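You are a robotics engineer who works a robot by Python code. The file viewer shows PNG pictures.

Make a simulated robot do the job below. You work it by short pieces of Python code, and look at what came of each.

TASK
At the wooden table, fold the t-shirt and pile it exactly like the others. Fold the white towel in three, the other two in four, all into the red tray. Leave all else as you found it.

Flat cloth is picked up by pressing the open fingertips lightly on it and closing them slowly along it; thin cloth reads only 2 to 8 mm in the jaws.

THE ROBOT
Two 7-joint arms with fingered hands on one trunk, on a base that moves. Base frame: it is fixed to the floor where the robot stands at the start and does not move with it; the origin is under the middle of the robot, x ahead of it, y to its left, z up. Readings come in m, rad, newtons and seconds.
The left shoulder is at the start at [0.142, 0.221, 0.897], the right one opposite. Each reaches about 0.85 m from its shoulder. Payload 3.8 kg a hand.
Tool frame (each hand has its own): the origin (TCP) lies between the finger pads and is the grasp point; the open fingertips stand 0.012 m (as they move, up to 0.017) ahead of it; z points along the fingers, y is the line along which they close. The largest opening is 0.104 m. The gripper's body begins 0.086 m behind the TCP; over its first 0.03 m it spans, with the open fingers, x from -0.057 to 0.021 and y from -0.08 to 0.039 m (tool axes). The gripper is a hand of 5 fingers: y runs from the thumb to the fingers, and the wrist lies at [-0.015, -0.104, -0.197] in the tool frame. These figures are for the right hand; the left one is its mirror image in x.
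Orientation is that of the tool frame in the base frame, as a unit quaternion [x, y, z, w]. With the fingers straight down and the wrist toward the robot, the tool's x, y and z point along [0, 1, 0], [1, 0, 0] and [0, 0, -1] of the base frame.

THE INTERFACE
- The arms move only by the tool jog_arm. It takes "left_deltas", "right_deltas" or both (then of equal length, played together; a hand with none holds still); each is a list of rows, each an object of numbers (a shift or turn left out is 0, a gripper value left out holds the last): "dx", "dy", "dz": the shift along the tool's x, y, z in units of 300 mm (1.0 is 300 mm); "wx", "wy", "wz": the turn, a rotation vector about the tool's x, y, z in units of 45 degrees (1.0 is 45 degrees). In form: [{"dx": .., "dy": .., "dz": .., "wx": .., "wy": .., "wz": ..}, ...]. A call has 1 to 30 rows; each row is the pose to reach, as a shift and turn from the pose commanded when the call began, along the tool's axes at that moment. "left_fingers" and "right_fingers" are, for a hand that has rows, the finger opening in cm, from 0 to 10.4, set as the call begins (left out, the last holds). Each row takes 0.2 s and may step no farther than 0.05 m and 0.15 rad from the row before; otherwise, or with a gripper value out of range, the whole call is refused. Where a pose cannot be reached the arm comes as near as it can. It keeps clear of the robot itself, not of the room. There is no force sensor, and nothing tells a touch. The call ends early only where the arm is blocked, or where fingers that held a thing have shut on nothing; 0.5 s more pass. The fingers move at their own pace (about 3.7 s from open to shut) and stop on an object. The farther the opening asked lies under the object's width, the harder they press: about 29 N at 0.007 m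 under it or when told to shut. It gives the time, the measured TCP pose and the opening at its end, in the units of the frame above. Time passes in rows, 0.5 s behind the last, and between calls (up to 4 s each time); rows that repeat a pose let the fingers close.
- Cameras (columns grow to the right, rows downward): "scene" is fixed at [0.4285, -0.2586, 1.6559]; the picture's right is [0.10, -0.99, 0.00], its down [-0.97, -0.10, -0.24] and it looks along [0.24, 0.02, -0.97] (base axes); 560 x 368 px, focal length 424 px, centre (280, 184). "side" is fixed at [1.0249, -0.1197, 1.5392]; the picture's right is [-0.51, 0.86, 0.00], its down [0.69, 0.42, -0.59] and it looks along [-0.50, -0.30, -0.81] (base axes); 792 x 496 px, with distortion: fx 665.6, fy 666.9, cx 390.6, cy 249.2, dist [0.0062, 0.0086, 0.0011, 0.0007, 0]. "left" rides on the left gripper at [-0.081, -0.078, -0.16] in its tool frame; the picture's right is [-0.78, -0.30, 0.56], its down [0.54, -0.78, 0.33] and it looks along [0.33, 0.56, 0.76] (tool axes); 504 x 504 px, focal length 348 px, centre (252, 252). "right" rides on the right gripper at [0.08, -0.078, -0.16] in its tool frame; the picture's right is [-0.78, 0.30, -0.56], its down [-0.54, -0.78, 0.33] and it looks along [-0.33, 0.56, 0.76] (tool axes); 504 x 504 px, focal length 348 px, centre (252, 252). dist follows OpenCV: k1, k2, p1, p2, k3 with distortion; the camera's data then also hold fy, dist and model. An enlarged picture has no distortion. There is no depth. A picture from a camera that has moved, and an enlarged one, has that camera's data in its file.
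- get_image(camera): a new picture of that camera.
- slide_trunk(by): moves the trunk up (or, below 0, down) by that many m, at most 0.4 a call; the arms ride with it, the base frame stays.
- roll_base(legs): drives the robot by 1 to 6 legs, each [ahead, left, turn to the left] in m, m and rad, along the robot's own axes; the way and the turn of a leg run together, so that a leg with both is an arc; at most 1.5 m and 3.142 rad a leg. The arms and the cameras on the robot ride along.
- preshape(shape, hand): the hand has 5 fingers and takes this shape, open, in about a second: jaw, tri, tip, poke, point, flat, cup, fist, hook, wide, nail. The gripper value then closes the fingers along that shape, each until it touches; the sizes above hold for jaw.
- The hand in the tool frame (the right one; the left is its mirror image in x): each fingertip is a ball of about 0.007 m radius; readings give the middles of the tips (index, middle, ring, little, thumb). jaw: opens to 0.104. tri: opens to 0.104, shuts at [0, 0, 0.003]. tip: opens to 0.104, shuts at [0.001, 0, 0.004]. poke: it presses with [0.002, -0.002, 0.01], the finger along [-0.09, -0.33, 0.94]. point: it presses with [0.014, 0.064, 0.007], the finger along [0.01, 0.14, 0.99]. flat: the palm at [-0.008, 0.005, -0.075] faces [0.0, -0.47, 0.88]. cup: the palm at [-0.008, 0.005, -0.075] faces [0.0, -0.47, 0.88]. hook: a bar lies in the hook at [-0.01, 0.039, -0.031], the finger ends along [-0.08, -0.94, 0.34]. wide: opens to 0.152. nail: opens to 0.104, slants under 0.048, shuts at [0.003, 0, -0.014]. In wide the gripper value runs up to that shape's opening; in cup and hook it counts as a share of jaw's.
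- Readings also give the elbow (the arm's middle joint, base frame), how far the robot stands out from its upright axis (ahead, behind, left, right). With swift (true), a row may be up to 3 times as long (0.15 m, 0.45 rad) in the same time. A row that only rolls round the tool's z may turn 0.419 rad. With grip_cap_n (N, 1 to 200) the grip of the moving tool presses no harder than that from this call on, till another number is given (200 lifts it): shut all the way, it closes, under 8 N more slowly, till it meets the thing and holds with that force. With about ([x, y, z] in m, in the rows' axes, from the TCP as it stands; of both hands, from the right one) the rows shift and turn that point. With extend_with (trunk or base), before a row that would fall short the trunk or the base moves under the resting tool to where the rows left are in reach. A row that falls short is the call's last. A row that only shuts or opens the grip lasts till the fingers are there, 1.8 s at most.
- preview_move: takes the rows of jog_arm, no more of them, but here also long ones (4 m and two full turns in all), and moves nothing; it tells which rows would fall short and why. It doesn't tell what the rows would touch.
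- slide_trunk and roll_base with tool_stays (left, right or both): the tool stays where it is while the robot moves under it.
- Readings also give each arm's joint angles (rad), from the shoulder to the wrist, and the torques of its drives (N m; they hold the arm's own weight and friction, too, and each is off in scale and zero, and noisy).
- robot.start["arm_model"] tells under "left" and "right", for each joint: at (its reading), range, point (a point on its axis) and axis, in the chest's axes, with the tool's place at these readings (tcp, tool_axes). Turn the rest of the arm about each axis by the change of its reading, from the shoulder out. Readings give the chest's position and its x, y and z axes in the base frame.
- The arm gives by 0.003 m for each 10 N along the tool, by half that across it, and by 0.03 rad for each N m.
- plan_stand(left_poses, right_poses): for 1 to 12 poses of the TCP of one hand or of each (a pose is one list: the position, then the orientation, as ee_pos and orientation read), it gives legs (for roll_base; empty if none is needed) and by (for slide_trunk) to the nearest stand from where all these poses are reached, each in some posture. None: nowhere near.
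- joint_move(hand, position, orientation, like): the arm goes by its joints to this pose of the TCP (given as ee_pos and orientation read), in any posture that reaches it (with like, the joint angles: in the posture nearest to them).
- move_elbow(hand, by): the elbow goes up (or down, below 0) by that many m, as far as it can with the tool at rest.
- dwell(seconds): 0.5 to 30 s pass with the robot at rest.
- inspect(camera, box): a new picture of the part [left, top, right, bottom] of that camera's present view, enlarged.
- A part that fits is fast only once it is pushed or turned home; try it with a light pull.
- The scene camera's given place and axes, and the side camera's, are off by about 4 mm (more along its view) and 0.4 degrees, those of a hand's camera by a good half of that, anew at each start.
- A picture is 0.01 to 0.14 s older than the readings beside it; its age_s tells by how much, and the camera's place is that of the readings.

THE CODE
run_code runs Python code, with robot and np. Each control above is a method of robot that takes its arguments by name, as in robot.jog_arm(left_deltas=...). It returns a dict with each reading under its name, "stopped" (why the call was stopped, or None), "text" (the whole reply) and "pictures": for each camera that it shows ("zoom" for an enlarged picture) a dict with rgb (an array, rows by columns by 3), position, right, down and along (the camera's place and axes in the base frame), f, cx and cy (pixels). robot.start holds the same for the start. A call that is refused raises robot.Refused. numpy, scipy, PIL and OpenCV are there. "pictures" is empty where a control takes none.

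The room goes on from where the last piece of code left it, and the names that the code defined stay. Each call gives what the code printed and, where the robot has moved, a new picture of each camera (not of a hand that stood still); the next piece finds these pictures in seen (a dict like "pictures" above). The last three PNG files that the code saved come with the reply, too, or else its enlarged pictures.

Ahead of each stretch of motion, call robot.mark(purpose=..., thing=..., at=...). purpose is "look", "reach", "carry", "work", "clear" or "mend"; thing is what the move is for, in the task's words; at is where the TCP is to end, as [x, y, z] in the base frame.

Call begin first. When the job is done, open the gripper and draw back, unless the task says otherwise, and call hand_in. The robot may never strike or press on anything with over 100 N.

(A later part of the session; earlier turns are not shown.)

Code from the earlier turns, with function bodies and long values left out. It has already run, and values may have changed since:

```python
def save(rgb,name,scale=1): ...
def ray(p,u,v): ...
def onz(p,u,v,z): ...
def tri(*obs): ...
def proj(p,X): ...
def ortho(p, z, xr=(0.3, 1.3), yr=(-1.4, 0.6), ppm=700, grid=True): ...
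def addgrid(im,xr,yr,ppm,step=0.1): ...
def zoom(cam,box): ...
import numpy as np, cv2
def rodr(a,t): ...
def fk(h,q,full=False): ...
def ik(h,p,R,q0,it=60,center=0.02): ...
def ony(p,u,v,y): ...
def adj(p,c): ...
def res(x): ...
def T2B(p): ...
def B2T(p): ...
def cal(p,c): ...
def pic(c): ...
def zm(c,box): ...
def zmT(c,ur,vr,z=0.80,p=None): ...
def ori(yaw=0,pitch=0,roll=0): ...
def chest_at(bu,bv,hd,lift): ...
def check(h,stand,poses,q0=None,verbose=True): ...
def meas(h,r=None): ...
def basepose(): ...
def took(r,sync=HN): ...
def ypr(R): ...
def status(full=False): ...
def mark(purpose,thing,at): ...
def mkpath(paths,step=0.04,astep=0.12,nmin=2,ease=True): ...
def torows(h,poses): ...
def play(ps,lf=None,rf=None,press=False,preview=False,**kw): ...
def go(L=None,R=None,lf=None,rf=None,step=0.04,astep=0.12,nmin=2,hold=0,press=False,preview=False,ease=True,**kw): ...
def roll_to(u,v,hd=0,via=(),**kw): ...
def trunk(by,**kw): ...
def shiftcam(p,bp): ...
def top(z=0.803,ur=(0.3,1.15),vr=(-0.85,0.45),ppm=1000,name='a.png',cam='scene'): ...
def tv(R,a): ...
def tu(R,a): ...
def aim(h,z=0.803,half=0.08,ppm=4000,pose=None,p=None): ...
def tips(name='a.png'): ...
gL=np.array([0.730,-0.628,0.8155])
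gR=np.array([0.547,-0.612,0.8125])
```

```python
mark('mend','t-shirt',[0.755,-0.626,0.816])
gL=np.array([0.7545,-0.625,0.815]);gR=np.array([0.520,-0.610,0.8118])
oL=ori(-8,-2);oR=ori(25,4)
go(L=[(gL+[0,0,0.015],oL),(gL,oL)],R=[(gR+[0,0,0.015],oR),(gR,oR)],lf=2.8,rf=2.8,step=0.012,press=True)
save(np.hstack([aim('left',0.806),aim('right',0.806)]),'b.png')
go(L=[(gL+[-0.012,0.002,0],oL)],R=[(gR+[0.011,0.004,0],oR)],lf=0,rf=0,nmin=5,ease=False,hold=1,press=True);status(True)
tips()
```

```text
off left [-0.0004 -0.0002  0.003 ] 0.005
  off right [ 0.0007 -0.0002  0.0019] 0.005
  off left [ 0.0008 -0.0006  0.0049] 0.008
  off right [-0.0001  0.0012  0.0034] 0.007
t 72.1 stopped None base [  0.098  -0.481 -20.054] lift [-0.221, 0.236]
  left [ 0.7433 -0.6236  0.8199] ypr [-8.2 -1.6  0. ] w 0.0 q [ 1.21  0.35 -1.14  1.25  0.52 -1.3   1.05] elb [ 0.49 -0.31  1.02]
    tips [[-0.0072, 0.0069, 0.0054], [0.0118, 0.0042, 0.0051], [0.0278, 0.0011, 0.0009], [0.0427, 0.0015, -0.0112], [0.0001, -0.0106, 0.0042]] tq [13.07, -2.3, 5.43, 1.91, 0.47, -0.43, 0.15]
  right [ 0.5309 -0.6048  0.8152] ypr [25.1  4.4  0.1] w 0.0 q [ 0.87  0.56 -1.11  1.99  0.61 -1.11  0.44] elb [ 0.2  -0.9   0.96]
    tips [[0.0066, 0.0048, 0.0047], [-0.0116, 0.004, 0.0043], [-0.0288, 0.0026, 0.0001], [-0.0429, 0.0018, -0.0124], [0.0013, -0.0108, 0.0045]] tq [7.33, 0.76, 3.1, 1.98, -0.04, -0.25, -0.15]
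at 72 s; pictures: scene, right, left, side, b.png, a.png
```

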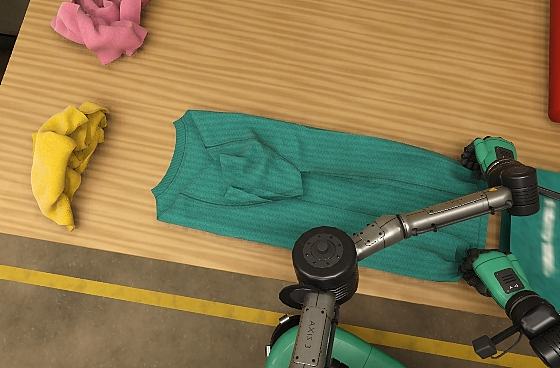

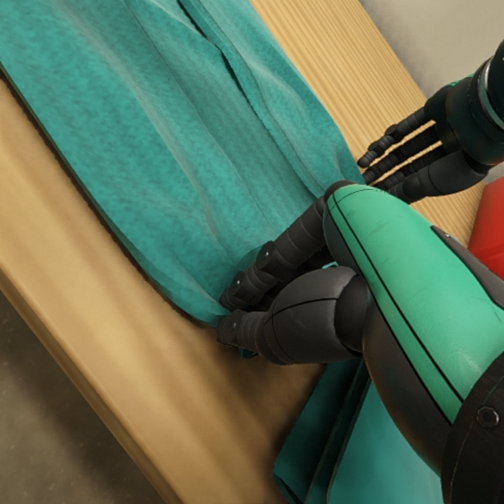

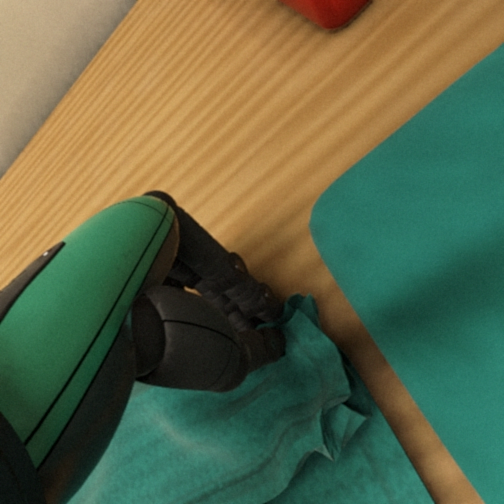

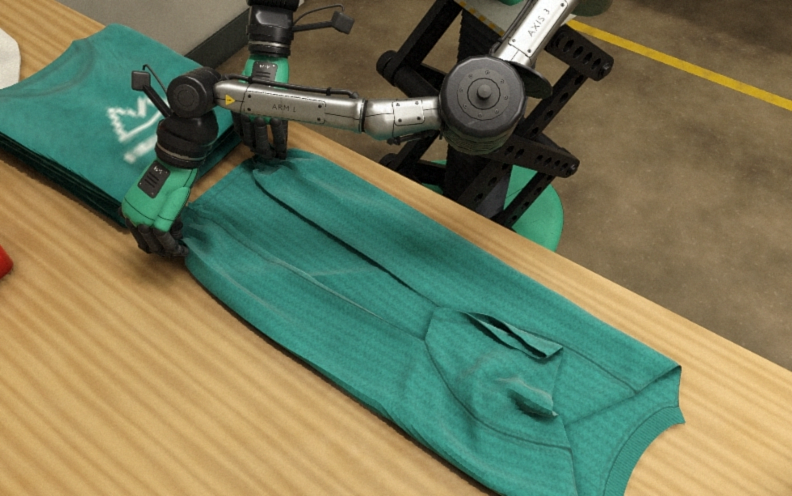

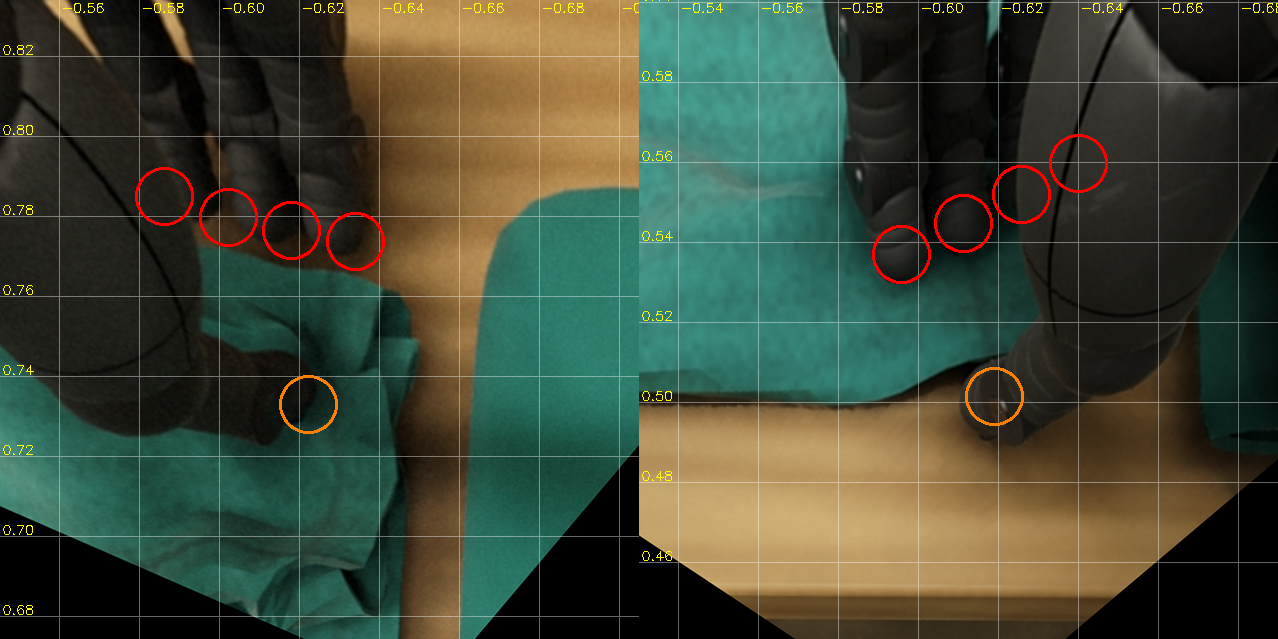

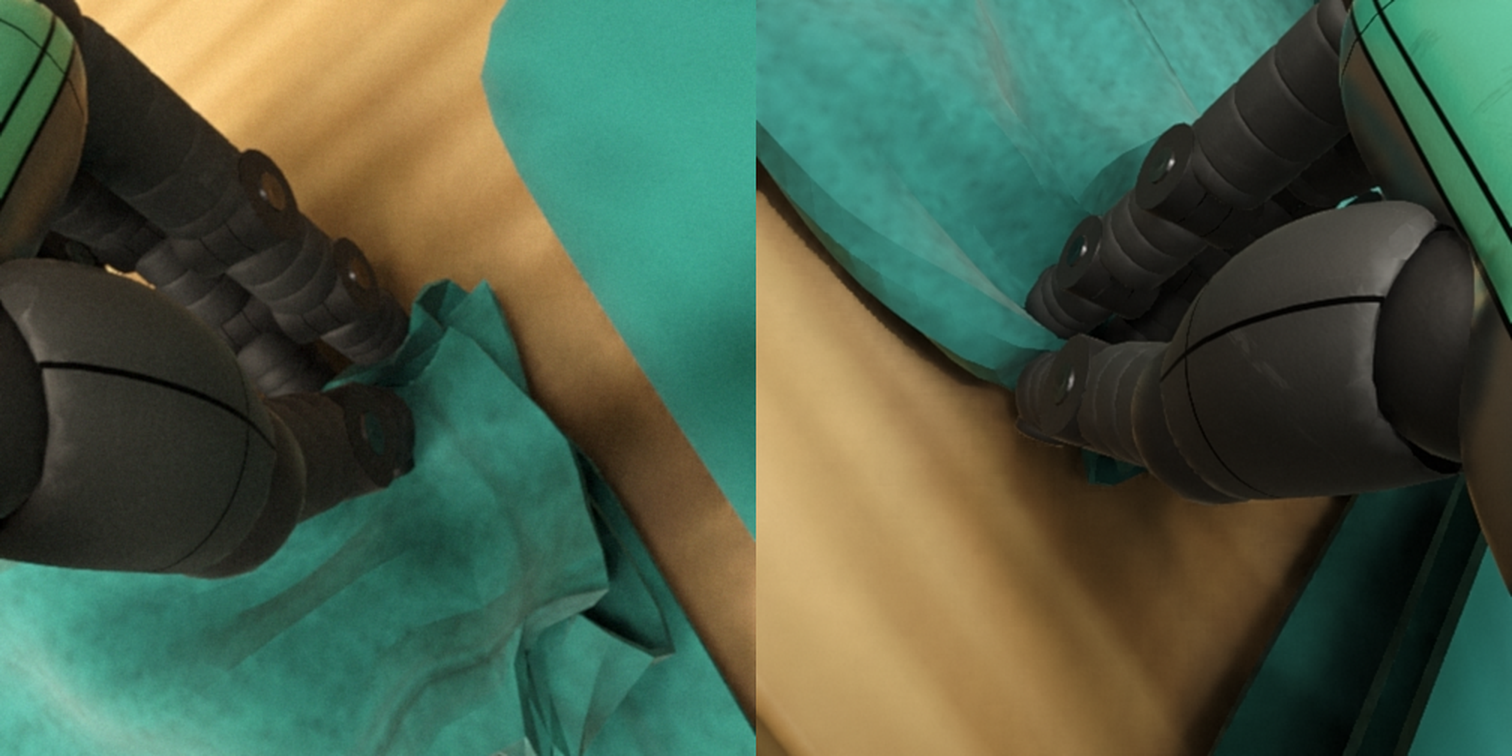

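```python
mark('work','t-shirt',[0.77,0.0,0.845])
go(L=[([0.746,-0.615,0.86],ori(-8)),([0.751,-0.575,0.96],tu(ori(-8),-5)),([0.755,-0.51,1.04],tu(ori(-8),-10))],R=[([0.529,-0.596,0.856],ori(25)),([0.529,-0.56,0.955],tu(ori(20),-5)),([0.532,-0.495,1.033],tu(ori(15),-10))],step=0.03);status()
save(zm('side',[100,0,550,350])['rgb'],'b.png',1.8)
```

```text
t 75.6 stopped None base [  0.098  -0.481 -20.054] lift [-0.221, 0.236]
  left [ 0.7544 -0.51    1.0397] ypr [-8.1  1.4 -9.8] w 0.0 q [ 1.37  0.74 -0.85  1.65  0.88 -1.52  0.91] elb [ 0.49 -0.2   1.08]
  right [ 0.5321 -0.4955  1.0323] ypr [14.9 -2.7 -9.7] w 0.0 q [ 1.62  0.07 -1.23  1.82  0.95 -1.73  0.91] elb [ 0.35 -0.8   1.12]
at 76 s; pictures: scene, right, left, side, b.png
```

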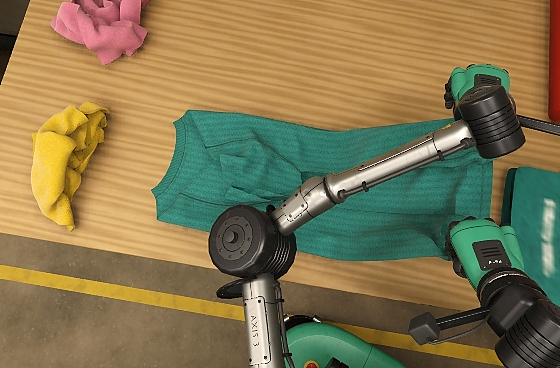

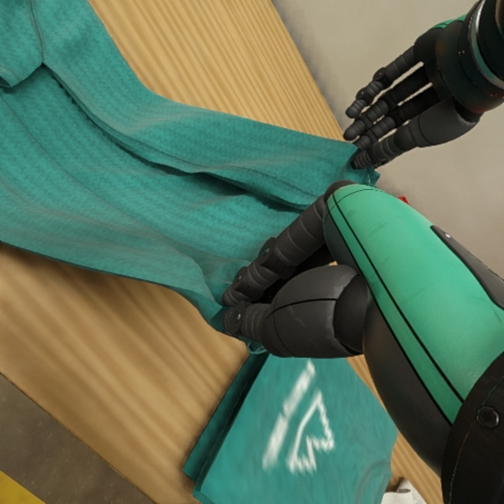

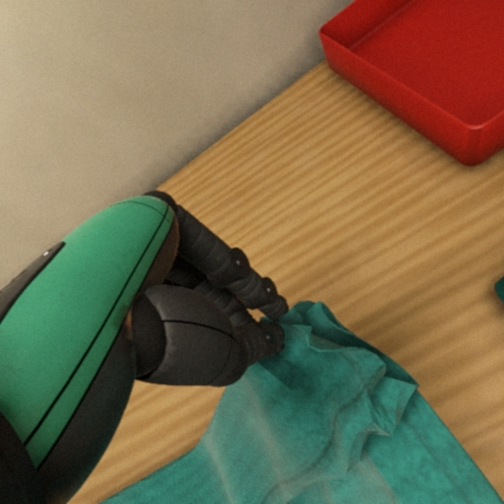

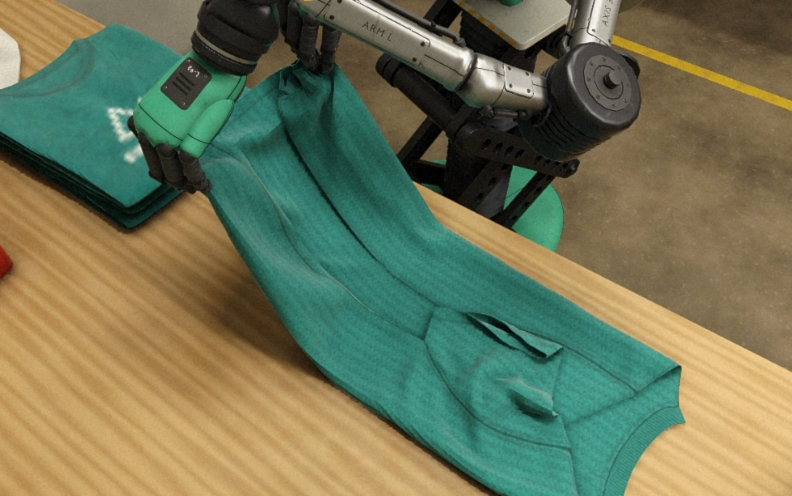

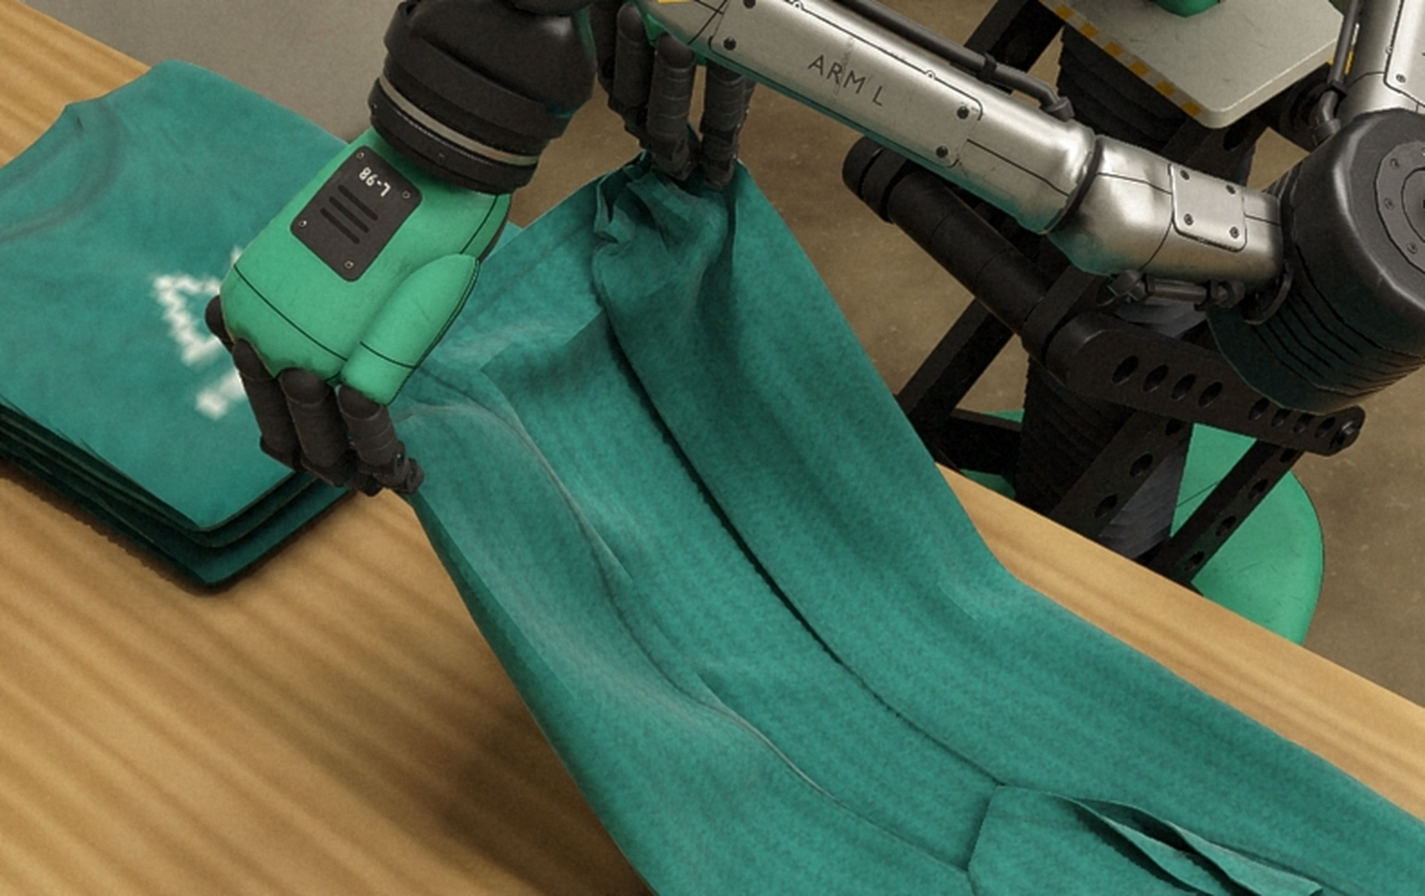

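```python
roll_to(0.111,-0.075,-20.05);status()
top();save(zm('side',[250,50,792,496])['rgb'],'b.png',1.8)
```

```text
t 79.3 stopped None base [  0.108  -0.072 -20.111] lift [-0.22, 0.236]
  left [ 0.7688 -0.1063  1.0399] ypr [ -8.3   1.5 -10.1] w 0.0 q [ 1.37  0.74 -0.84  1.65  0.88 -1.51  0.91] elb [0.51 0.21 1.08]
  right [ 0.5464 -0.0908  1.0327] ypr [14.7 -2.7 -9.6] w 0.0 q [ 1.62  0.07 -1.23  1.82  0.95 -1.73  0.9 ] elb [ 0.36 -0.39  1.12]
at 80 s; pictures: scene, right, left, side, a.png, b.png
```

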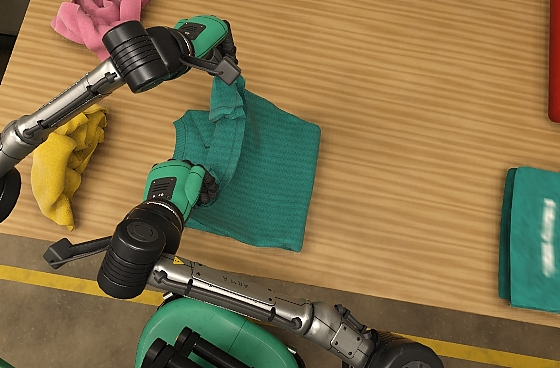

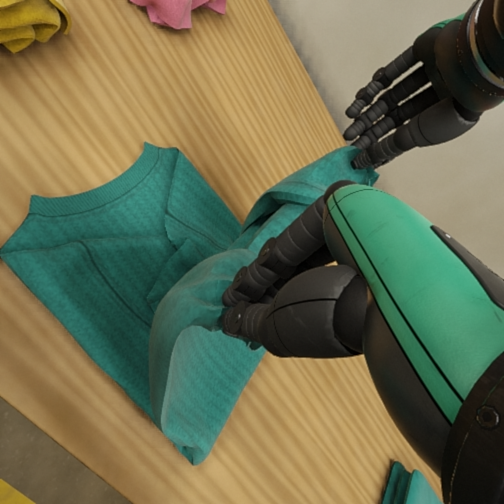

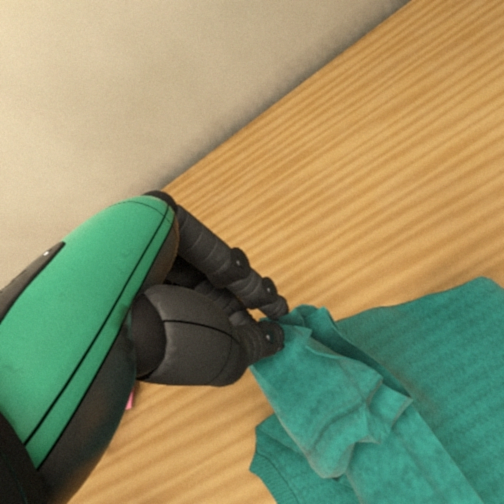

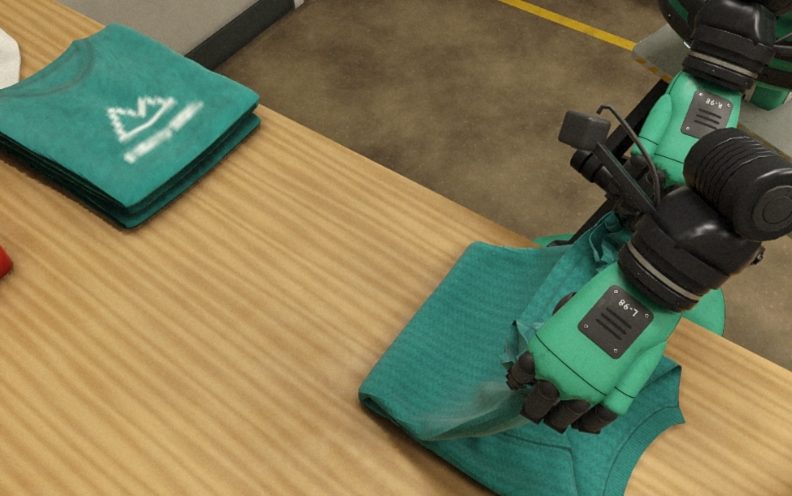

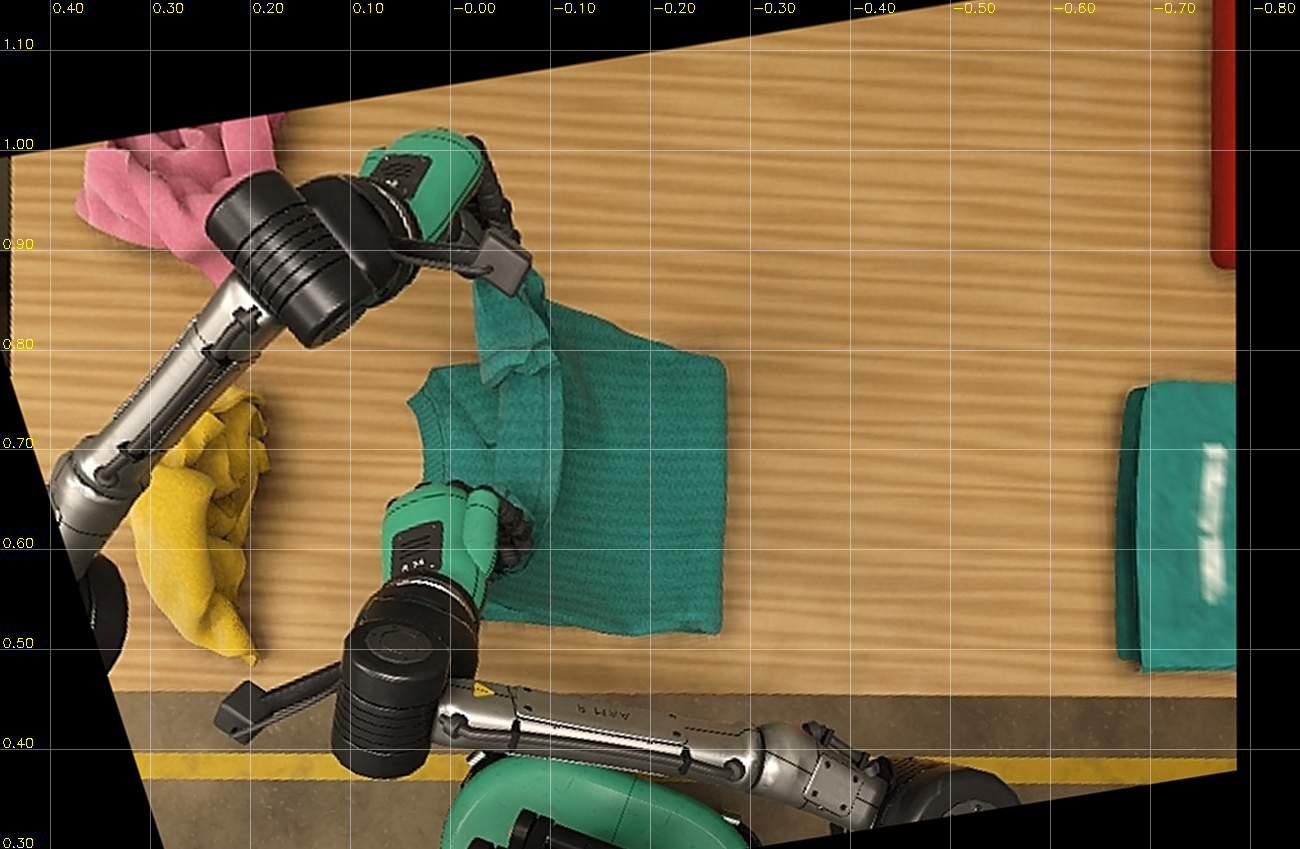

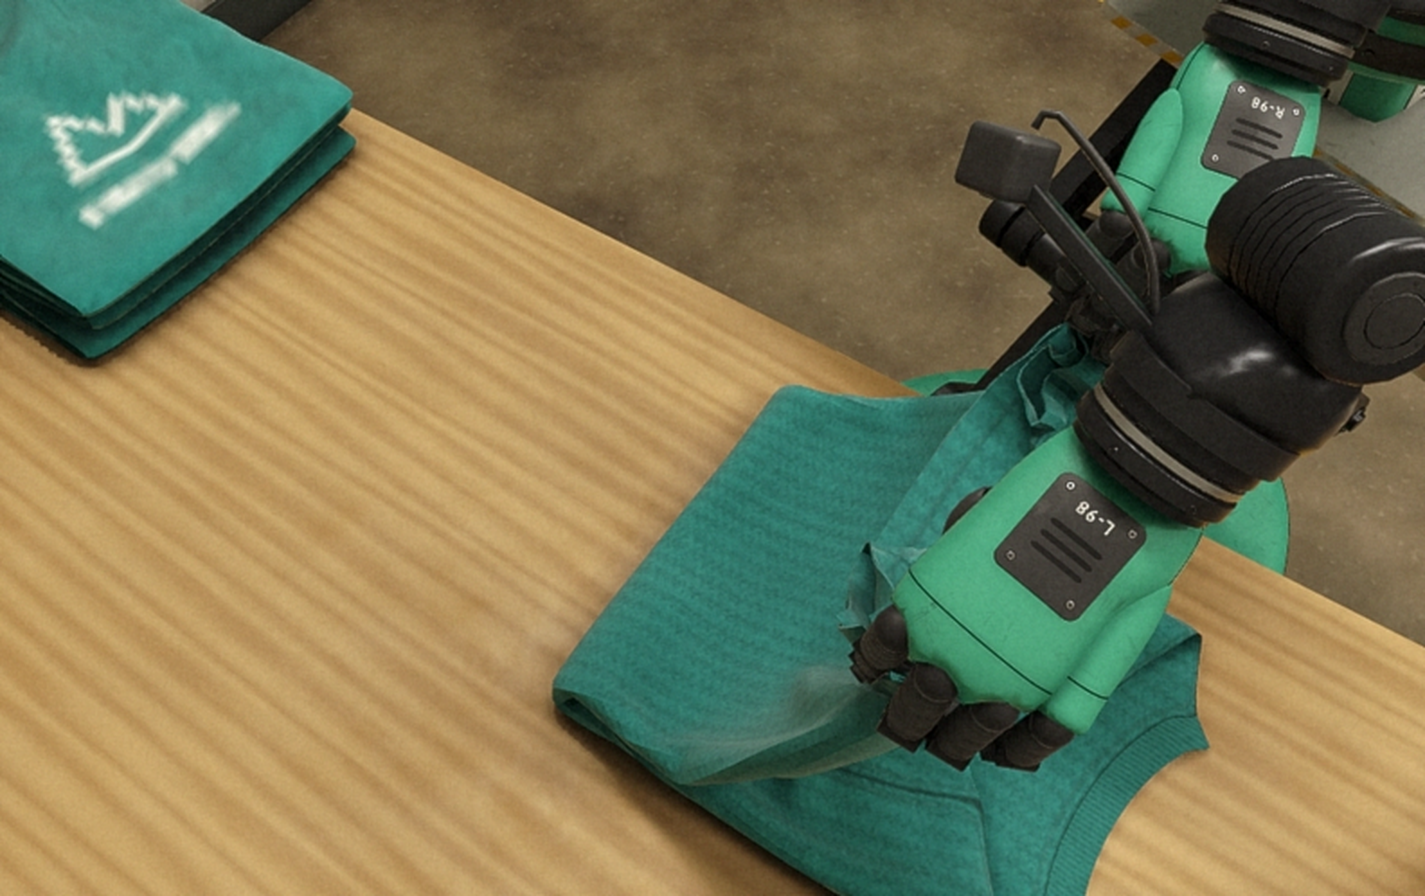

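```python
mark('mend','t-shirt',[0.766,-0.32,1.09])
a=dict(L=[([0.771,-0.18,1.105],tu(ori(-10),-14)),([0.769,-0.26,1.135],tu(ori(-12),-20)),([0.767,-0.335,1.085],tu(ori(-14),-25))],
       R=[([0.538,-0.165,1.098],tu(ori(15),-10)),([0.535,-0.245,1.125],tu(ori(15),-10)),([0.532,-0.322,1.073],tu(ori(15),-10))],step=0.03)
r=go(**a,preview=True)
if 'every row' in r['text']:
    go(**a);status();top();save(zm('side',[250,50,792,496])['rgb'],'b.png',1.8)
```

```text
preview 11 rows: every row is in reach
left fingertips at the last pose, as now bent (base frame): [[0.751, -0.385, 1.085], [0.755, -0.365, 1.075], [0.756, -0.35, 1.074], [0.763, -0.332, 1.079], [0.741, -0.373, 1.081]]
right fingertips at the last pose, as now bent (base frame): [[0.52, -0.343, 1.068], [0.521, -0.359, 1.072], [0.519, -0.375, 1.079], [0.525, -0.387, 1.093], [0.509, -0.351, 1.07]]
t 82.4 stopped None base [  0.108  -0.072 -20.111] lift [-0.22, 0.236]
  left [ 0.7669 -0.3346  1.0846] ypr [-12.4   6.1 -24.4] w 0.0 q [ 1.54  0.19 -0.92  1.15  0.75 -1.27  1.02] elb [0.52 0.05 1.11]
  right [ 0.5315 -0.3209  1.0733] ypr [14.9 -2.6 -9.9] w 0.0 q [ 1.68  0.78 -1.13  2.04  1.27 -1.55  0.53] elb [ 0.23 -0.55  1.15]
at 83 s; pictures: scene, right, left, side, a.png, b.png
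```

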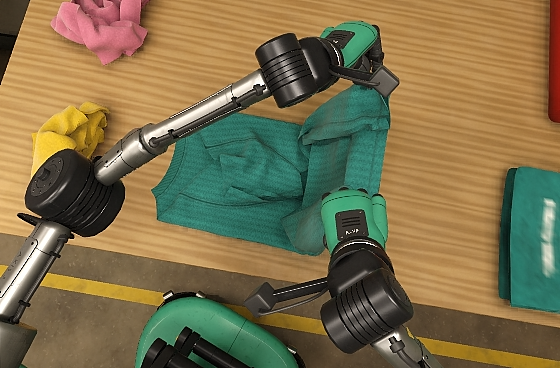

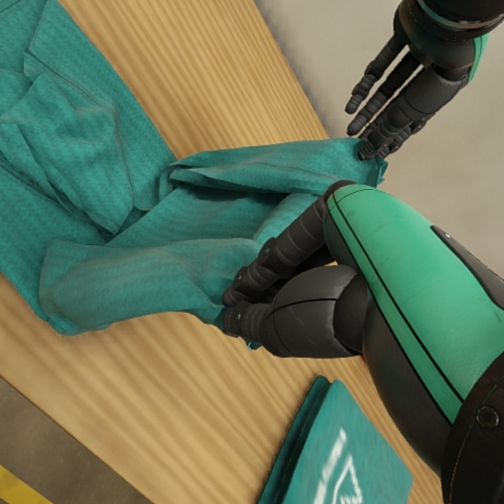

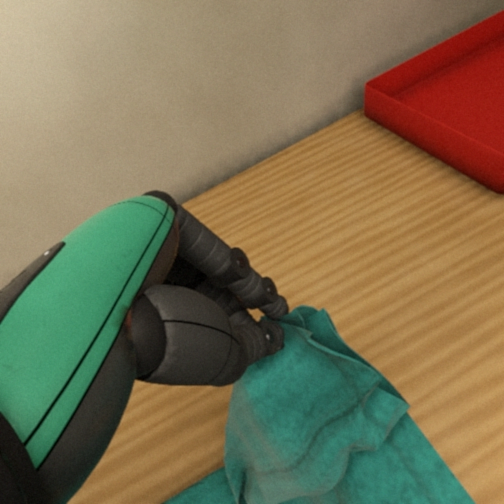

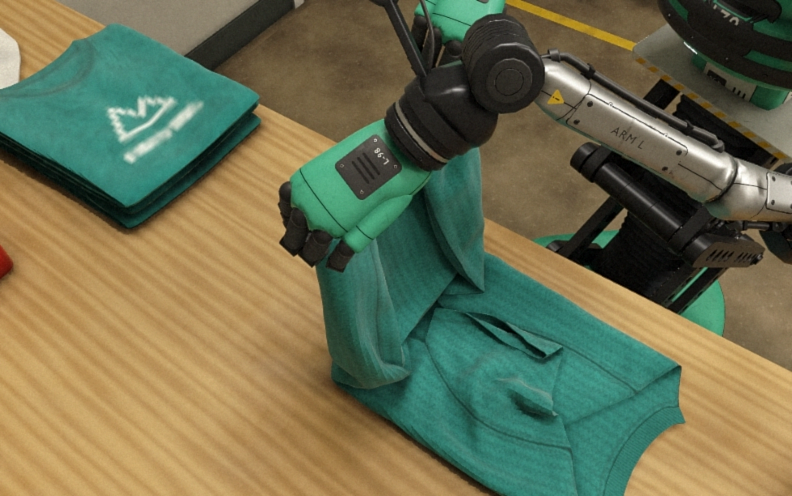

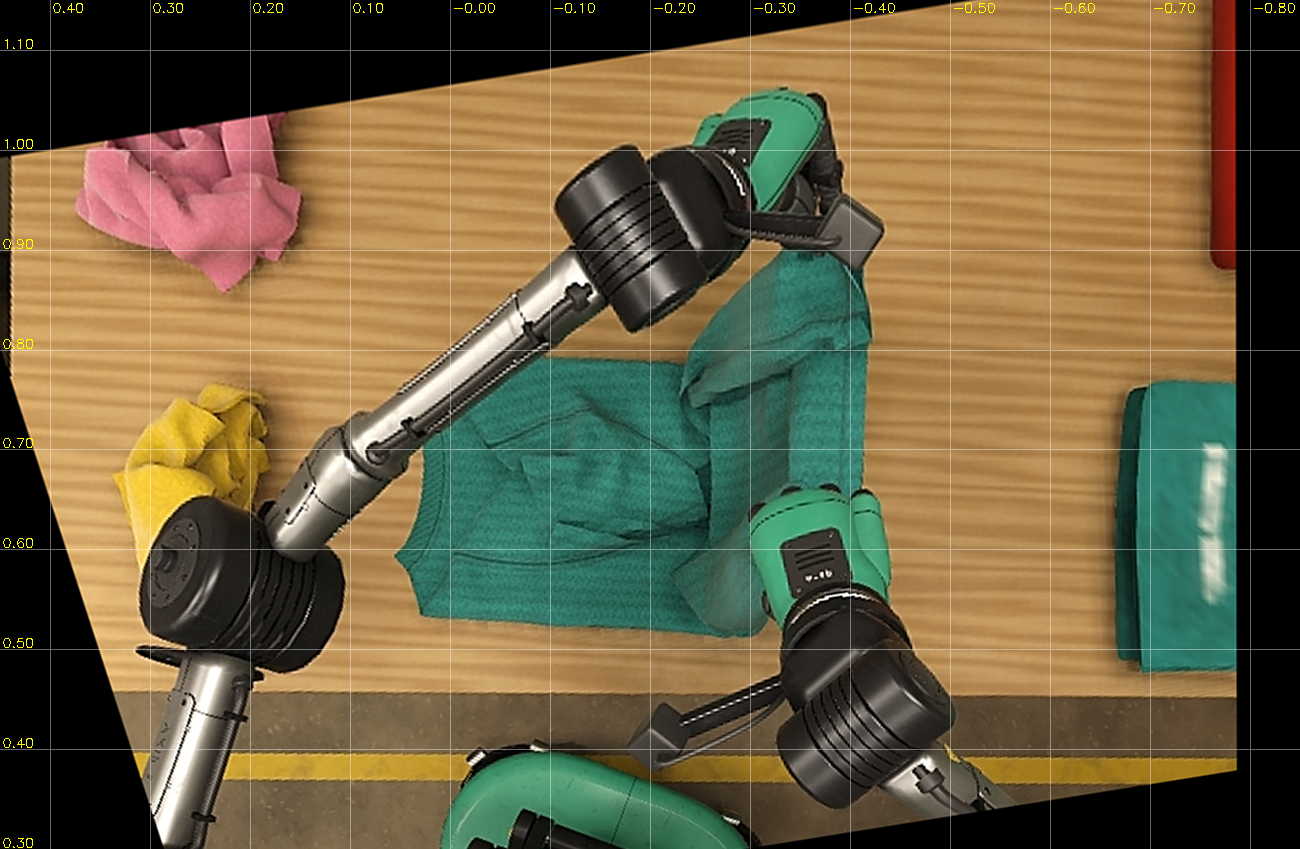

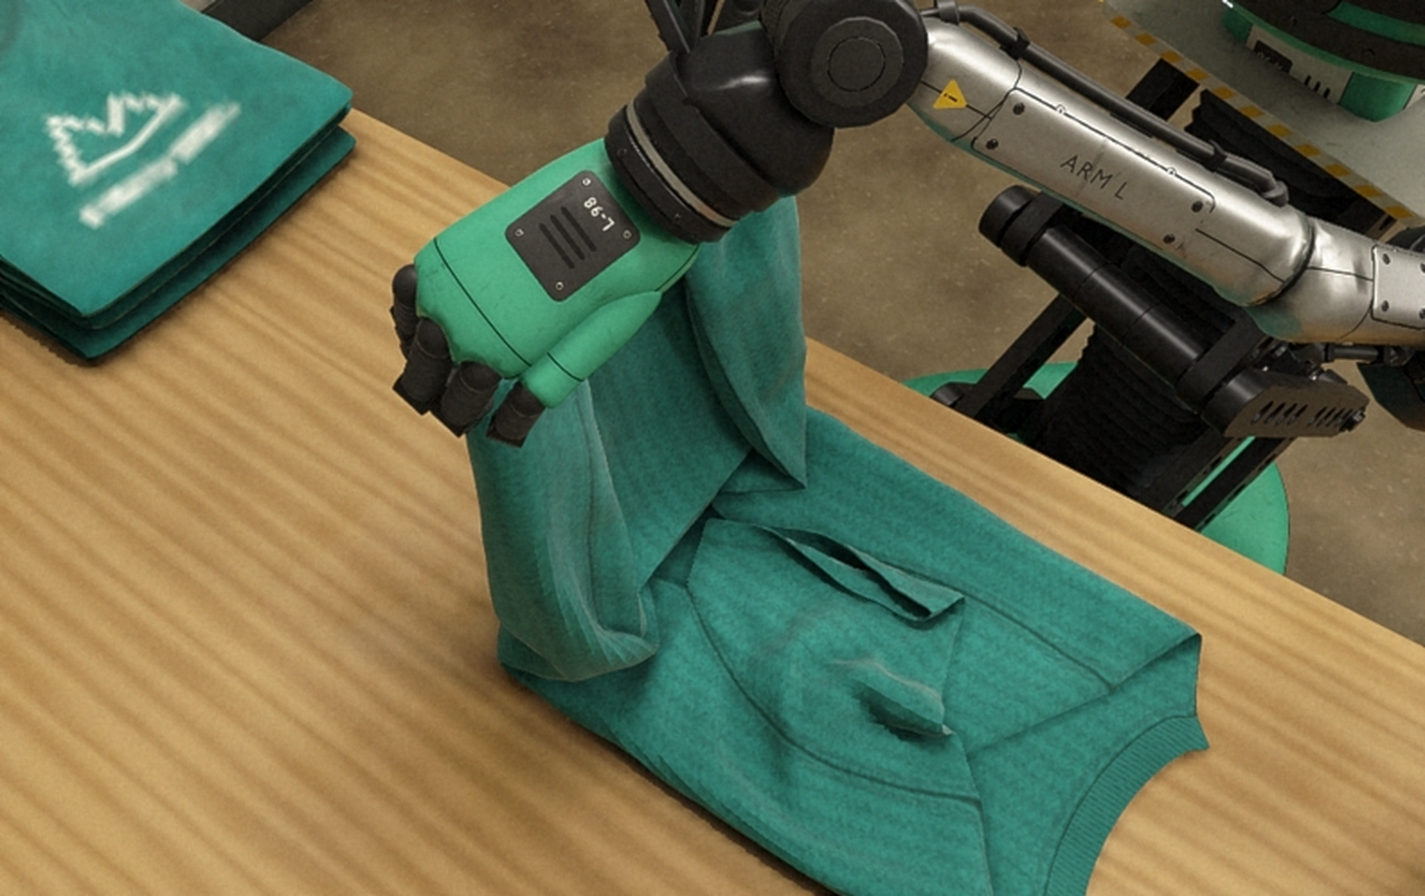

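```python
roll_to(0.104,-0.205,-20.1);status()
top();save(zm('side',[150,50,792,496])['rgb'],'b.png',1.8)
```

```text
t 84.7 stopped None base [  0.105  -0.209 -20.283] lift [-0.221, 0.236]
  left [ 0.7626 -0.4685  1.0846] ypr [-12.6   6.  -24.4] w 0.0 q [ 1.54  0.19 -0.92  1.15  0.75 -1.27  1.02] elb [ 0.52 -0.09  1.11]
  right [ 0.5273 -0.4557  1.0731] ypr [14.7 -2.6 -9.8] w 0.0 q [ 1.68  0.78 -1.12  2.04  1.27 -1.55  0.53] elb [ 0.23 -0.69  1.15]
at 85 s; pictures: scene, right, left, side, a.png, b.png
```

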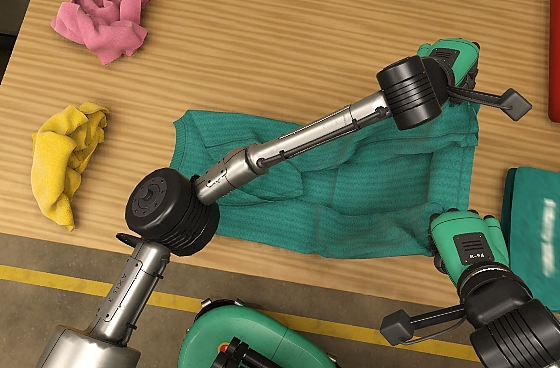

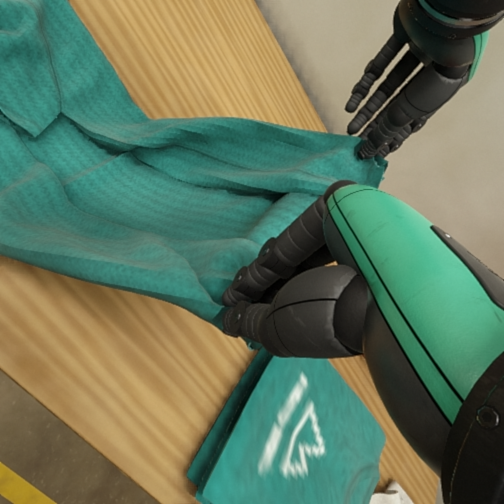

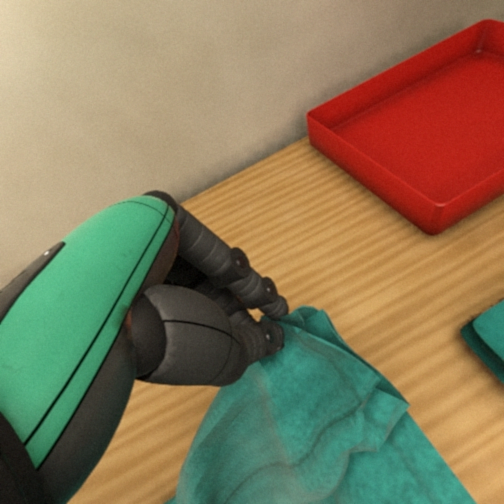

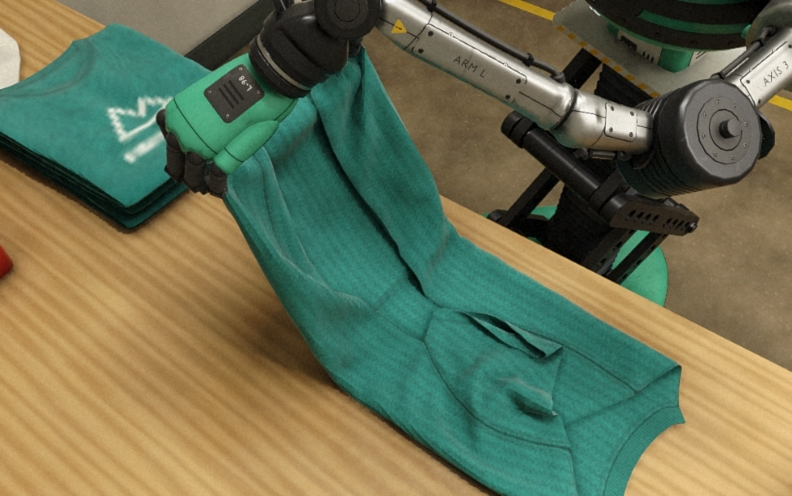

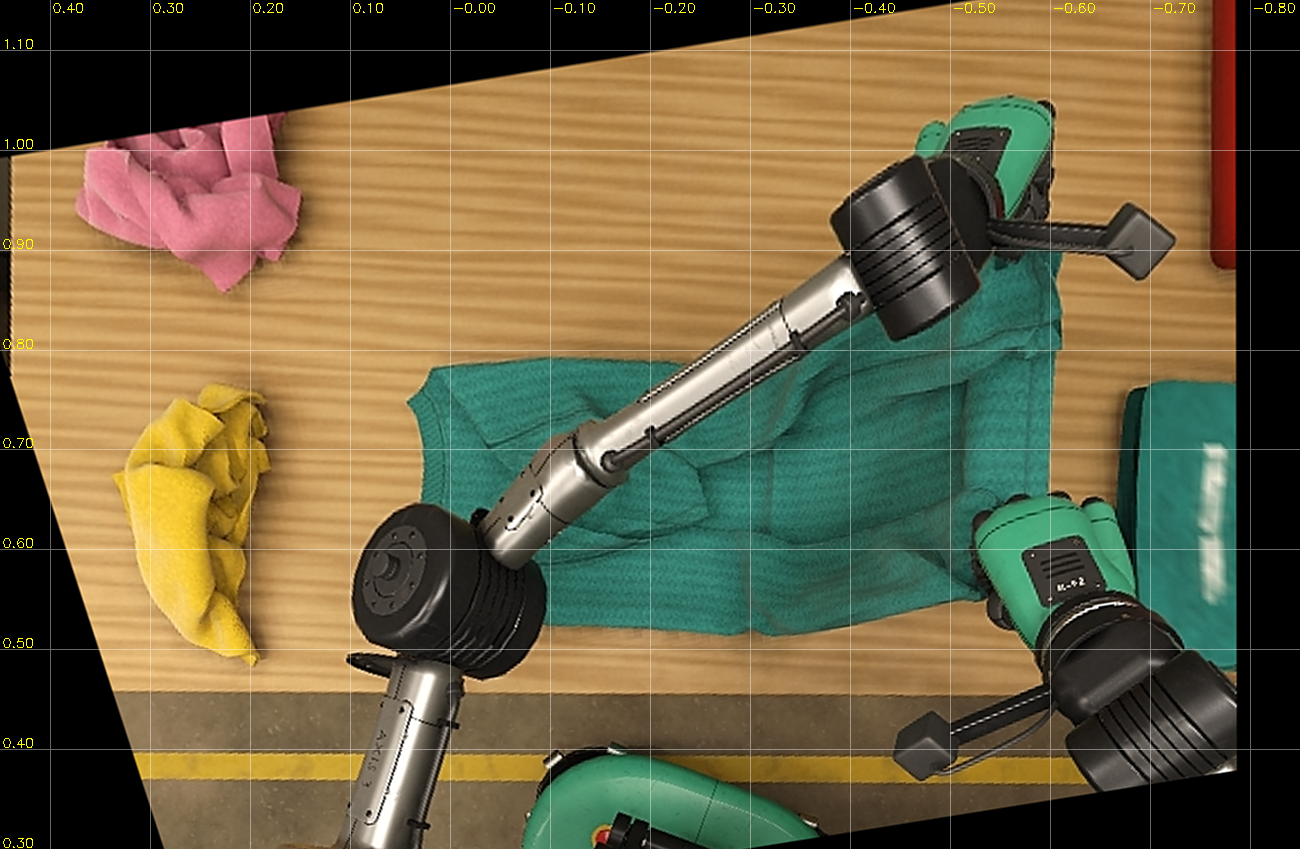

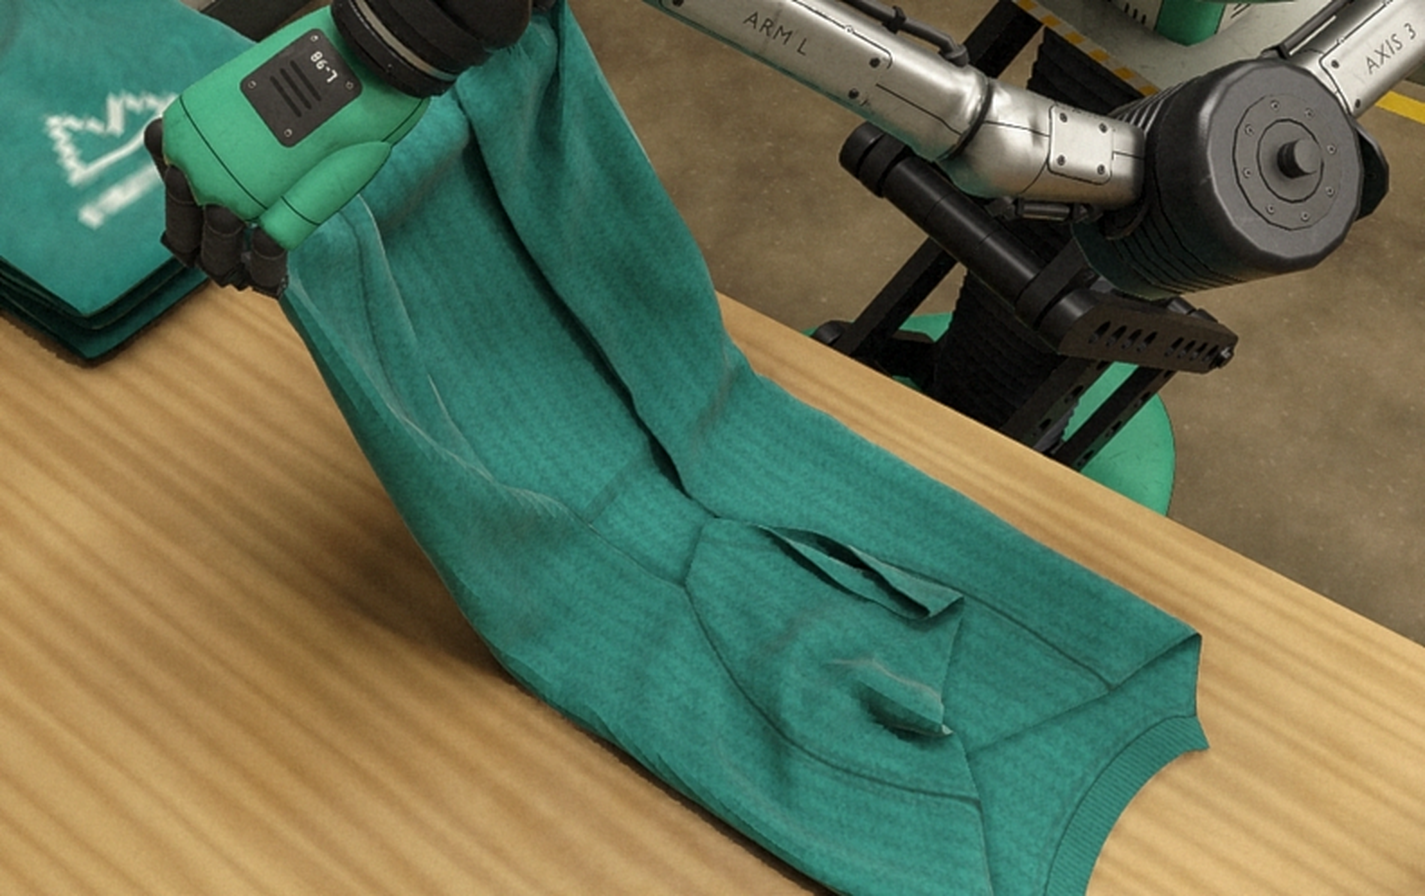

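```python
mark('work','t-shirt',[0.777,-0.019,0.845])
a=dict(L=[([0.765,-0.42,1.062],tu(ori(-12),-22)),([0.768,-0.325,1.07],tu(ori(-10),-20)),([0.772,-0.20,1.0],tu(ori(-6),-25))],
       R=[([0.529,-0.407,1.052],tu(ori(15),-10)),([0.532,-0.314,1.06],tu(ori(15),-12)),([0.536,-0.192,0.992],tu(ori(15),-18))],step=0.03)
r=go(**a,preview=True)
if 'every row' in r['text']:
    go(**a)
    roll_to(0.125,0.0,-20,tool_stays='both');status();top();save(zm('side',[250,50,792,496])['rgb'],'b.png',1.8)
```

```text
preview 12 rows: every row is in reach
left fingertips at the last pose, as now bent (base frame): [[0.764, -0.251, 0.999], [0.765, -0.231, 0.989], [0.764, -0.216, 0.988], [0.769, -0.197, 0.993], [0.753, -0.241, 0.996]]
right fingertips at the last pose, as now bent (base frame): [[0.53, -0.216, 0.986], [0.532, -0.231, 0.992], [0.529, -0.245, 1.001], [0.536, -0.256, 1.017], [0.52, -0.223, 0.989]]
t 93.0 stopped None base [ 1.2600e-01 -4.0000e-03 -2.0054e+01] lift [-0.221, 0.235]
  left [ 0.7722 -0.2     0.9996] ypr [ -5.    2.5 -24.8] w 0.0 q [ 1.32  0.38 -0.92  1.44  0.66 -1.31  1.2 ] elb [0.53 0.18 1.05]
  right [ 0.5355 -0.1919  0.992 ] ypr [ 14.7  -4.6 -17.4] w 0.0 q [ 1.76  0.66 -1.46  2.16  1.07 -1.5   0.78] elb [ 0.28 -0.46  1.16]
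at 93 s; pictures: scene, right, left, side, a.png, b.png
```

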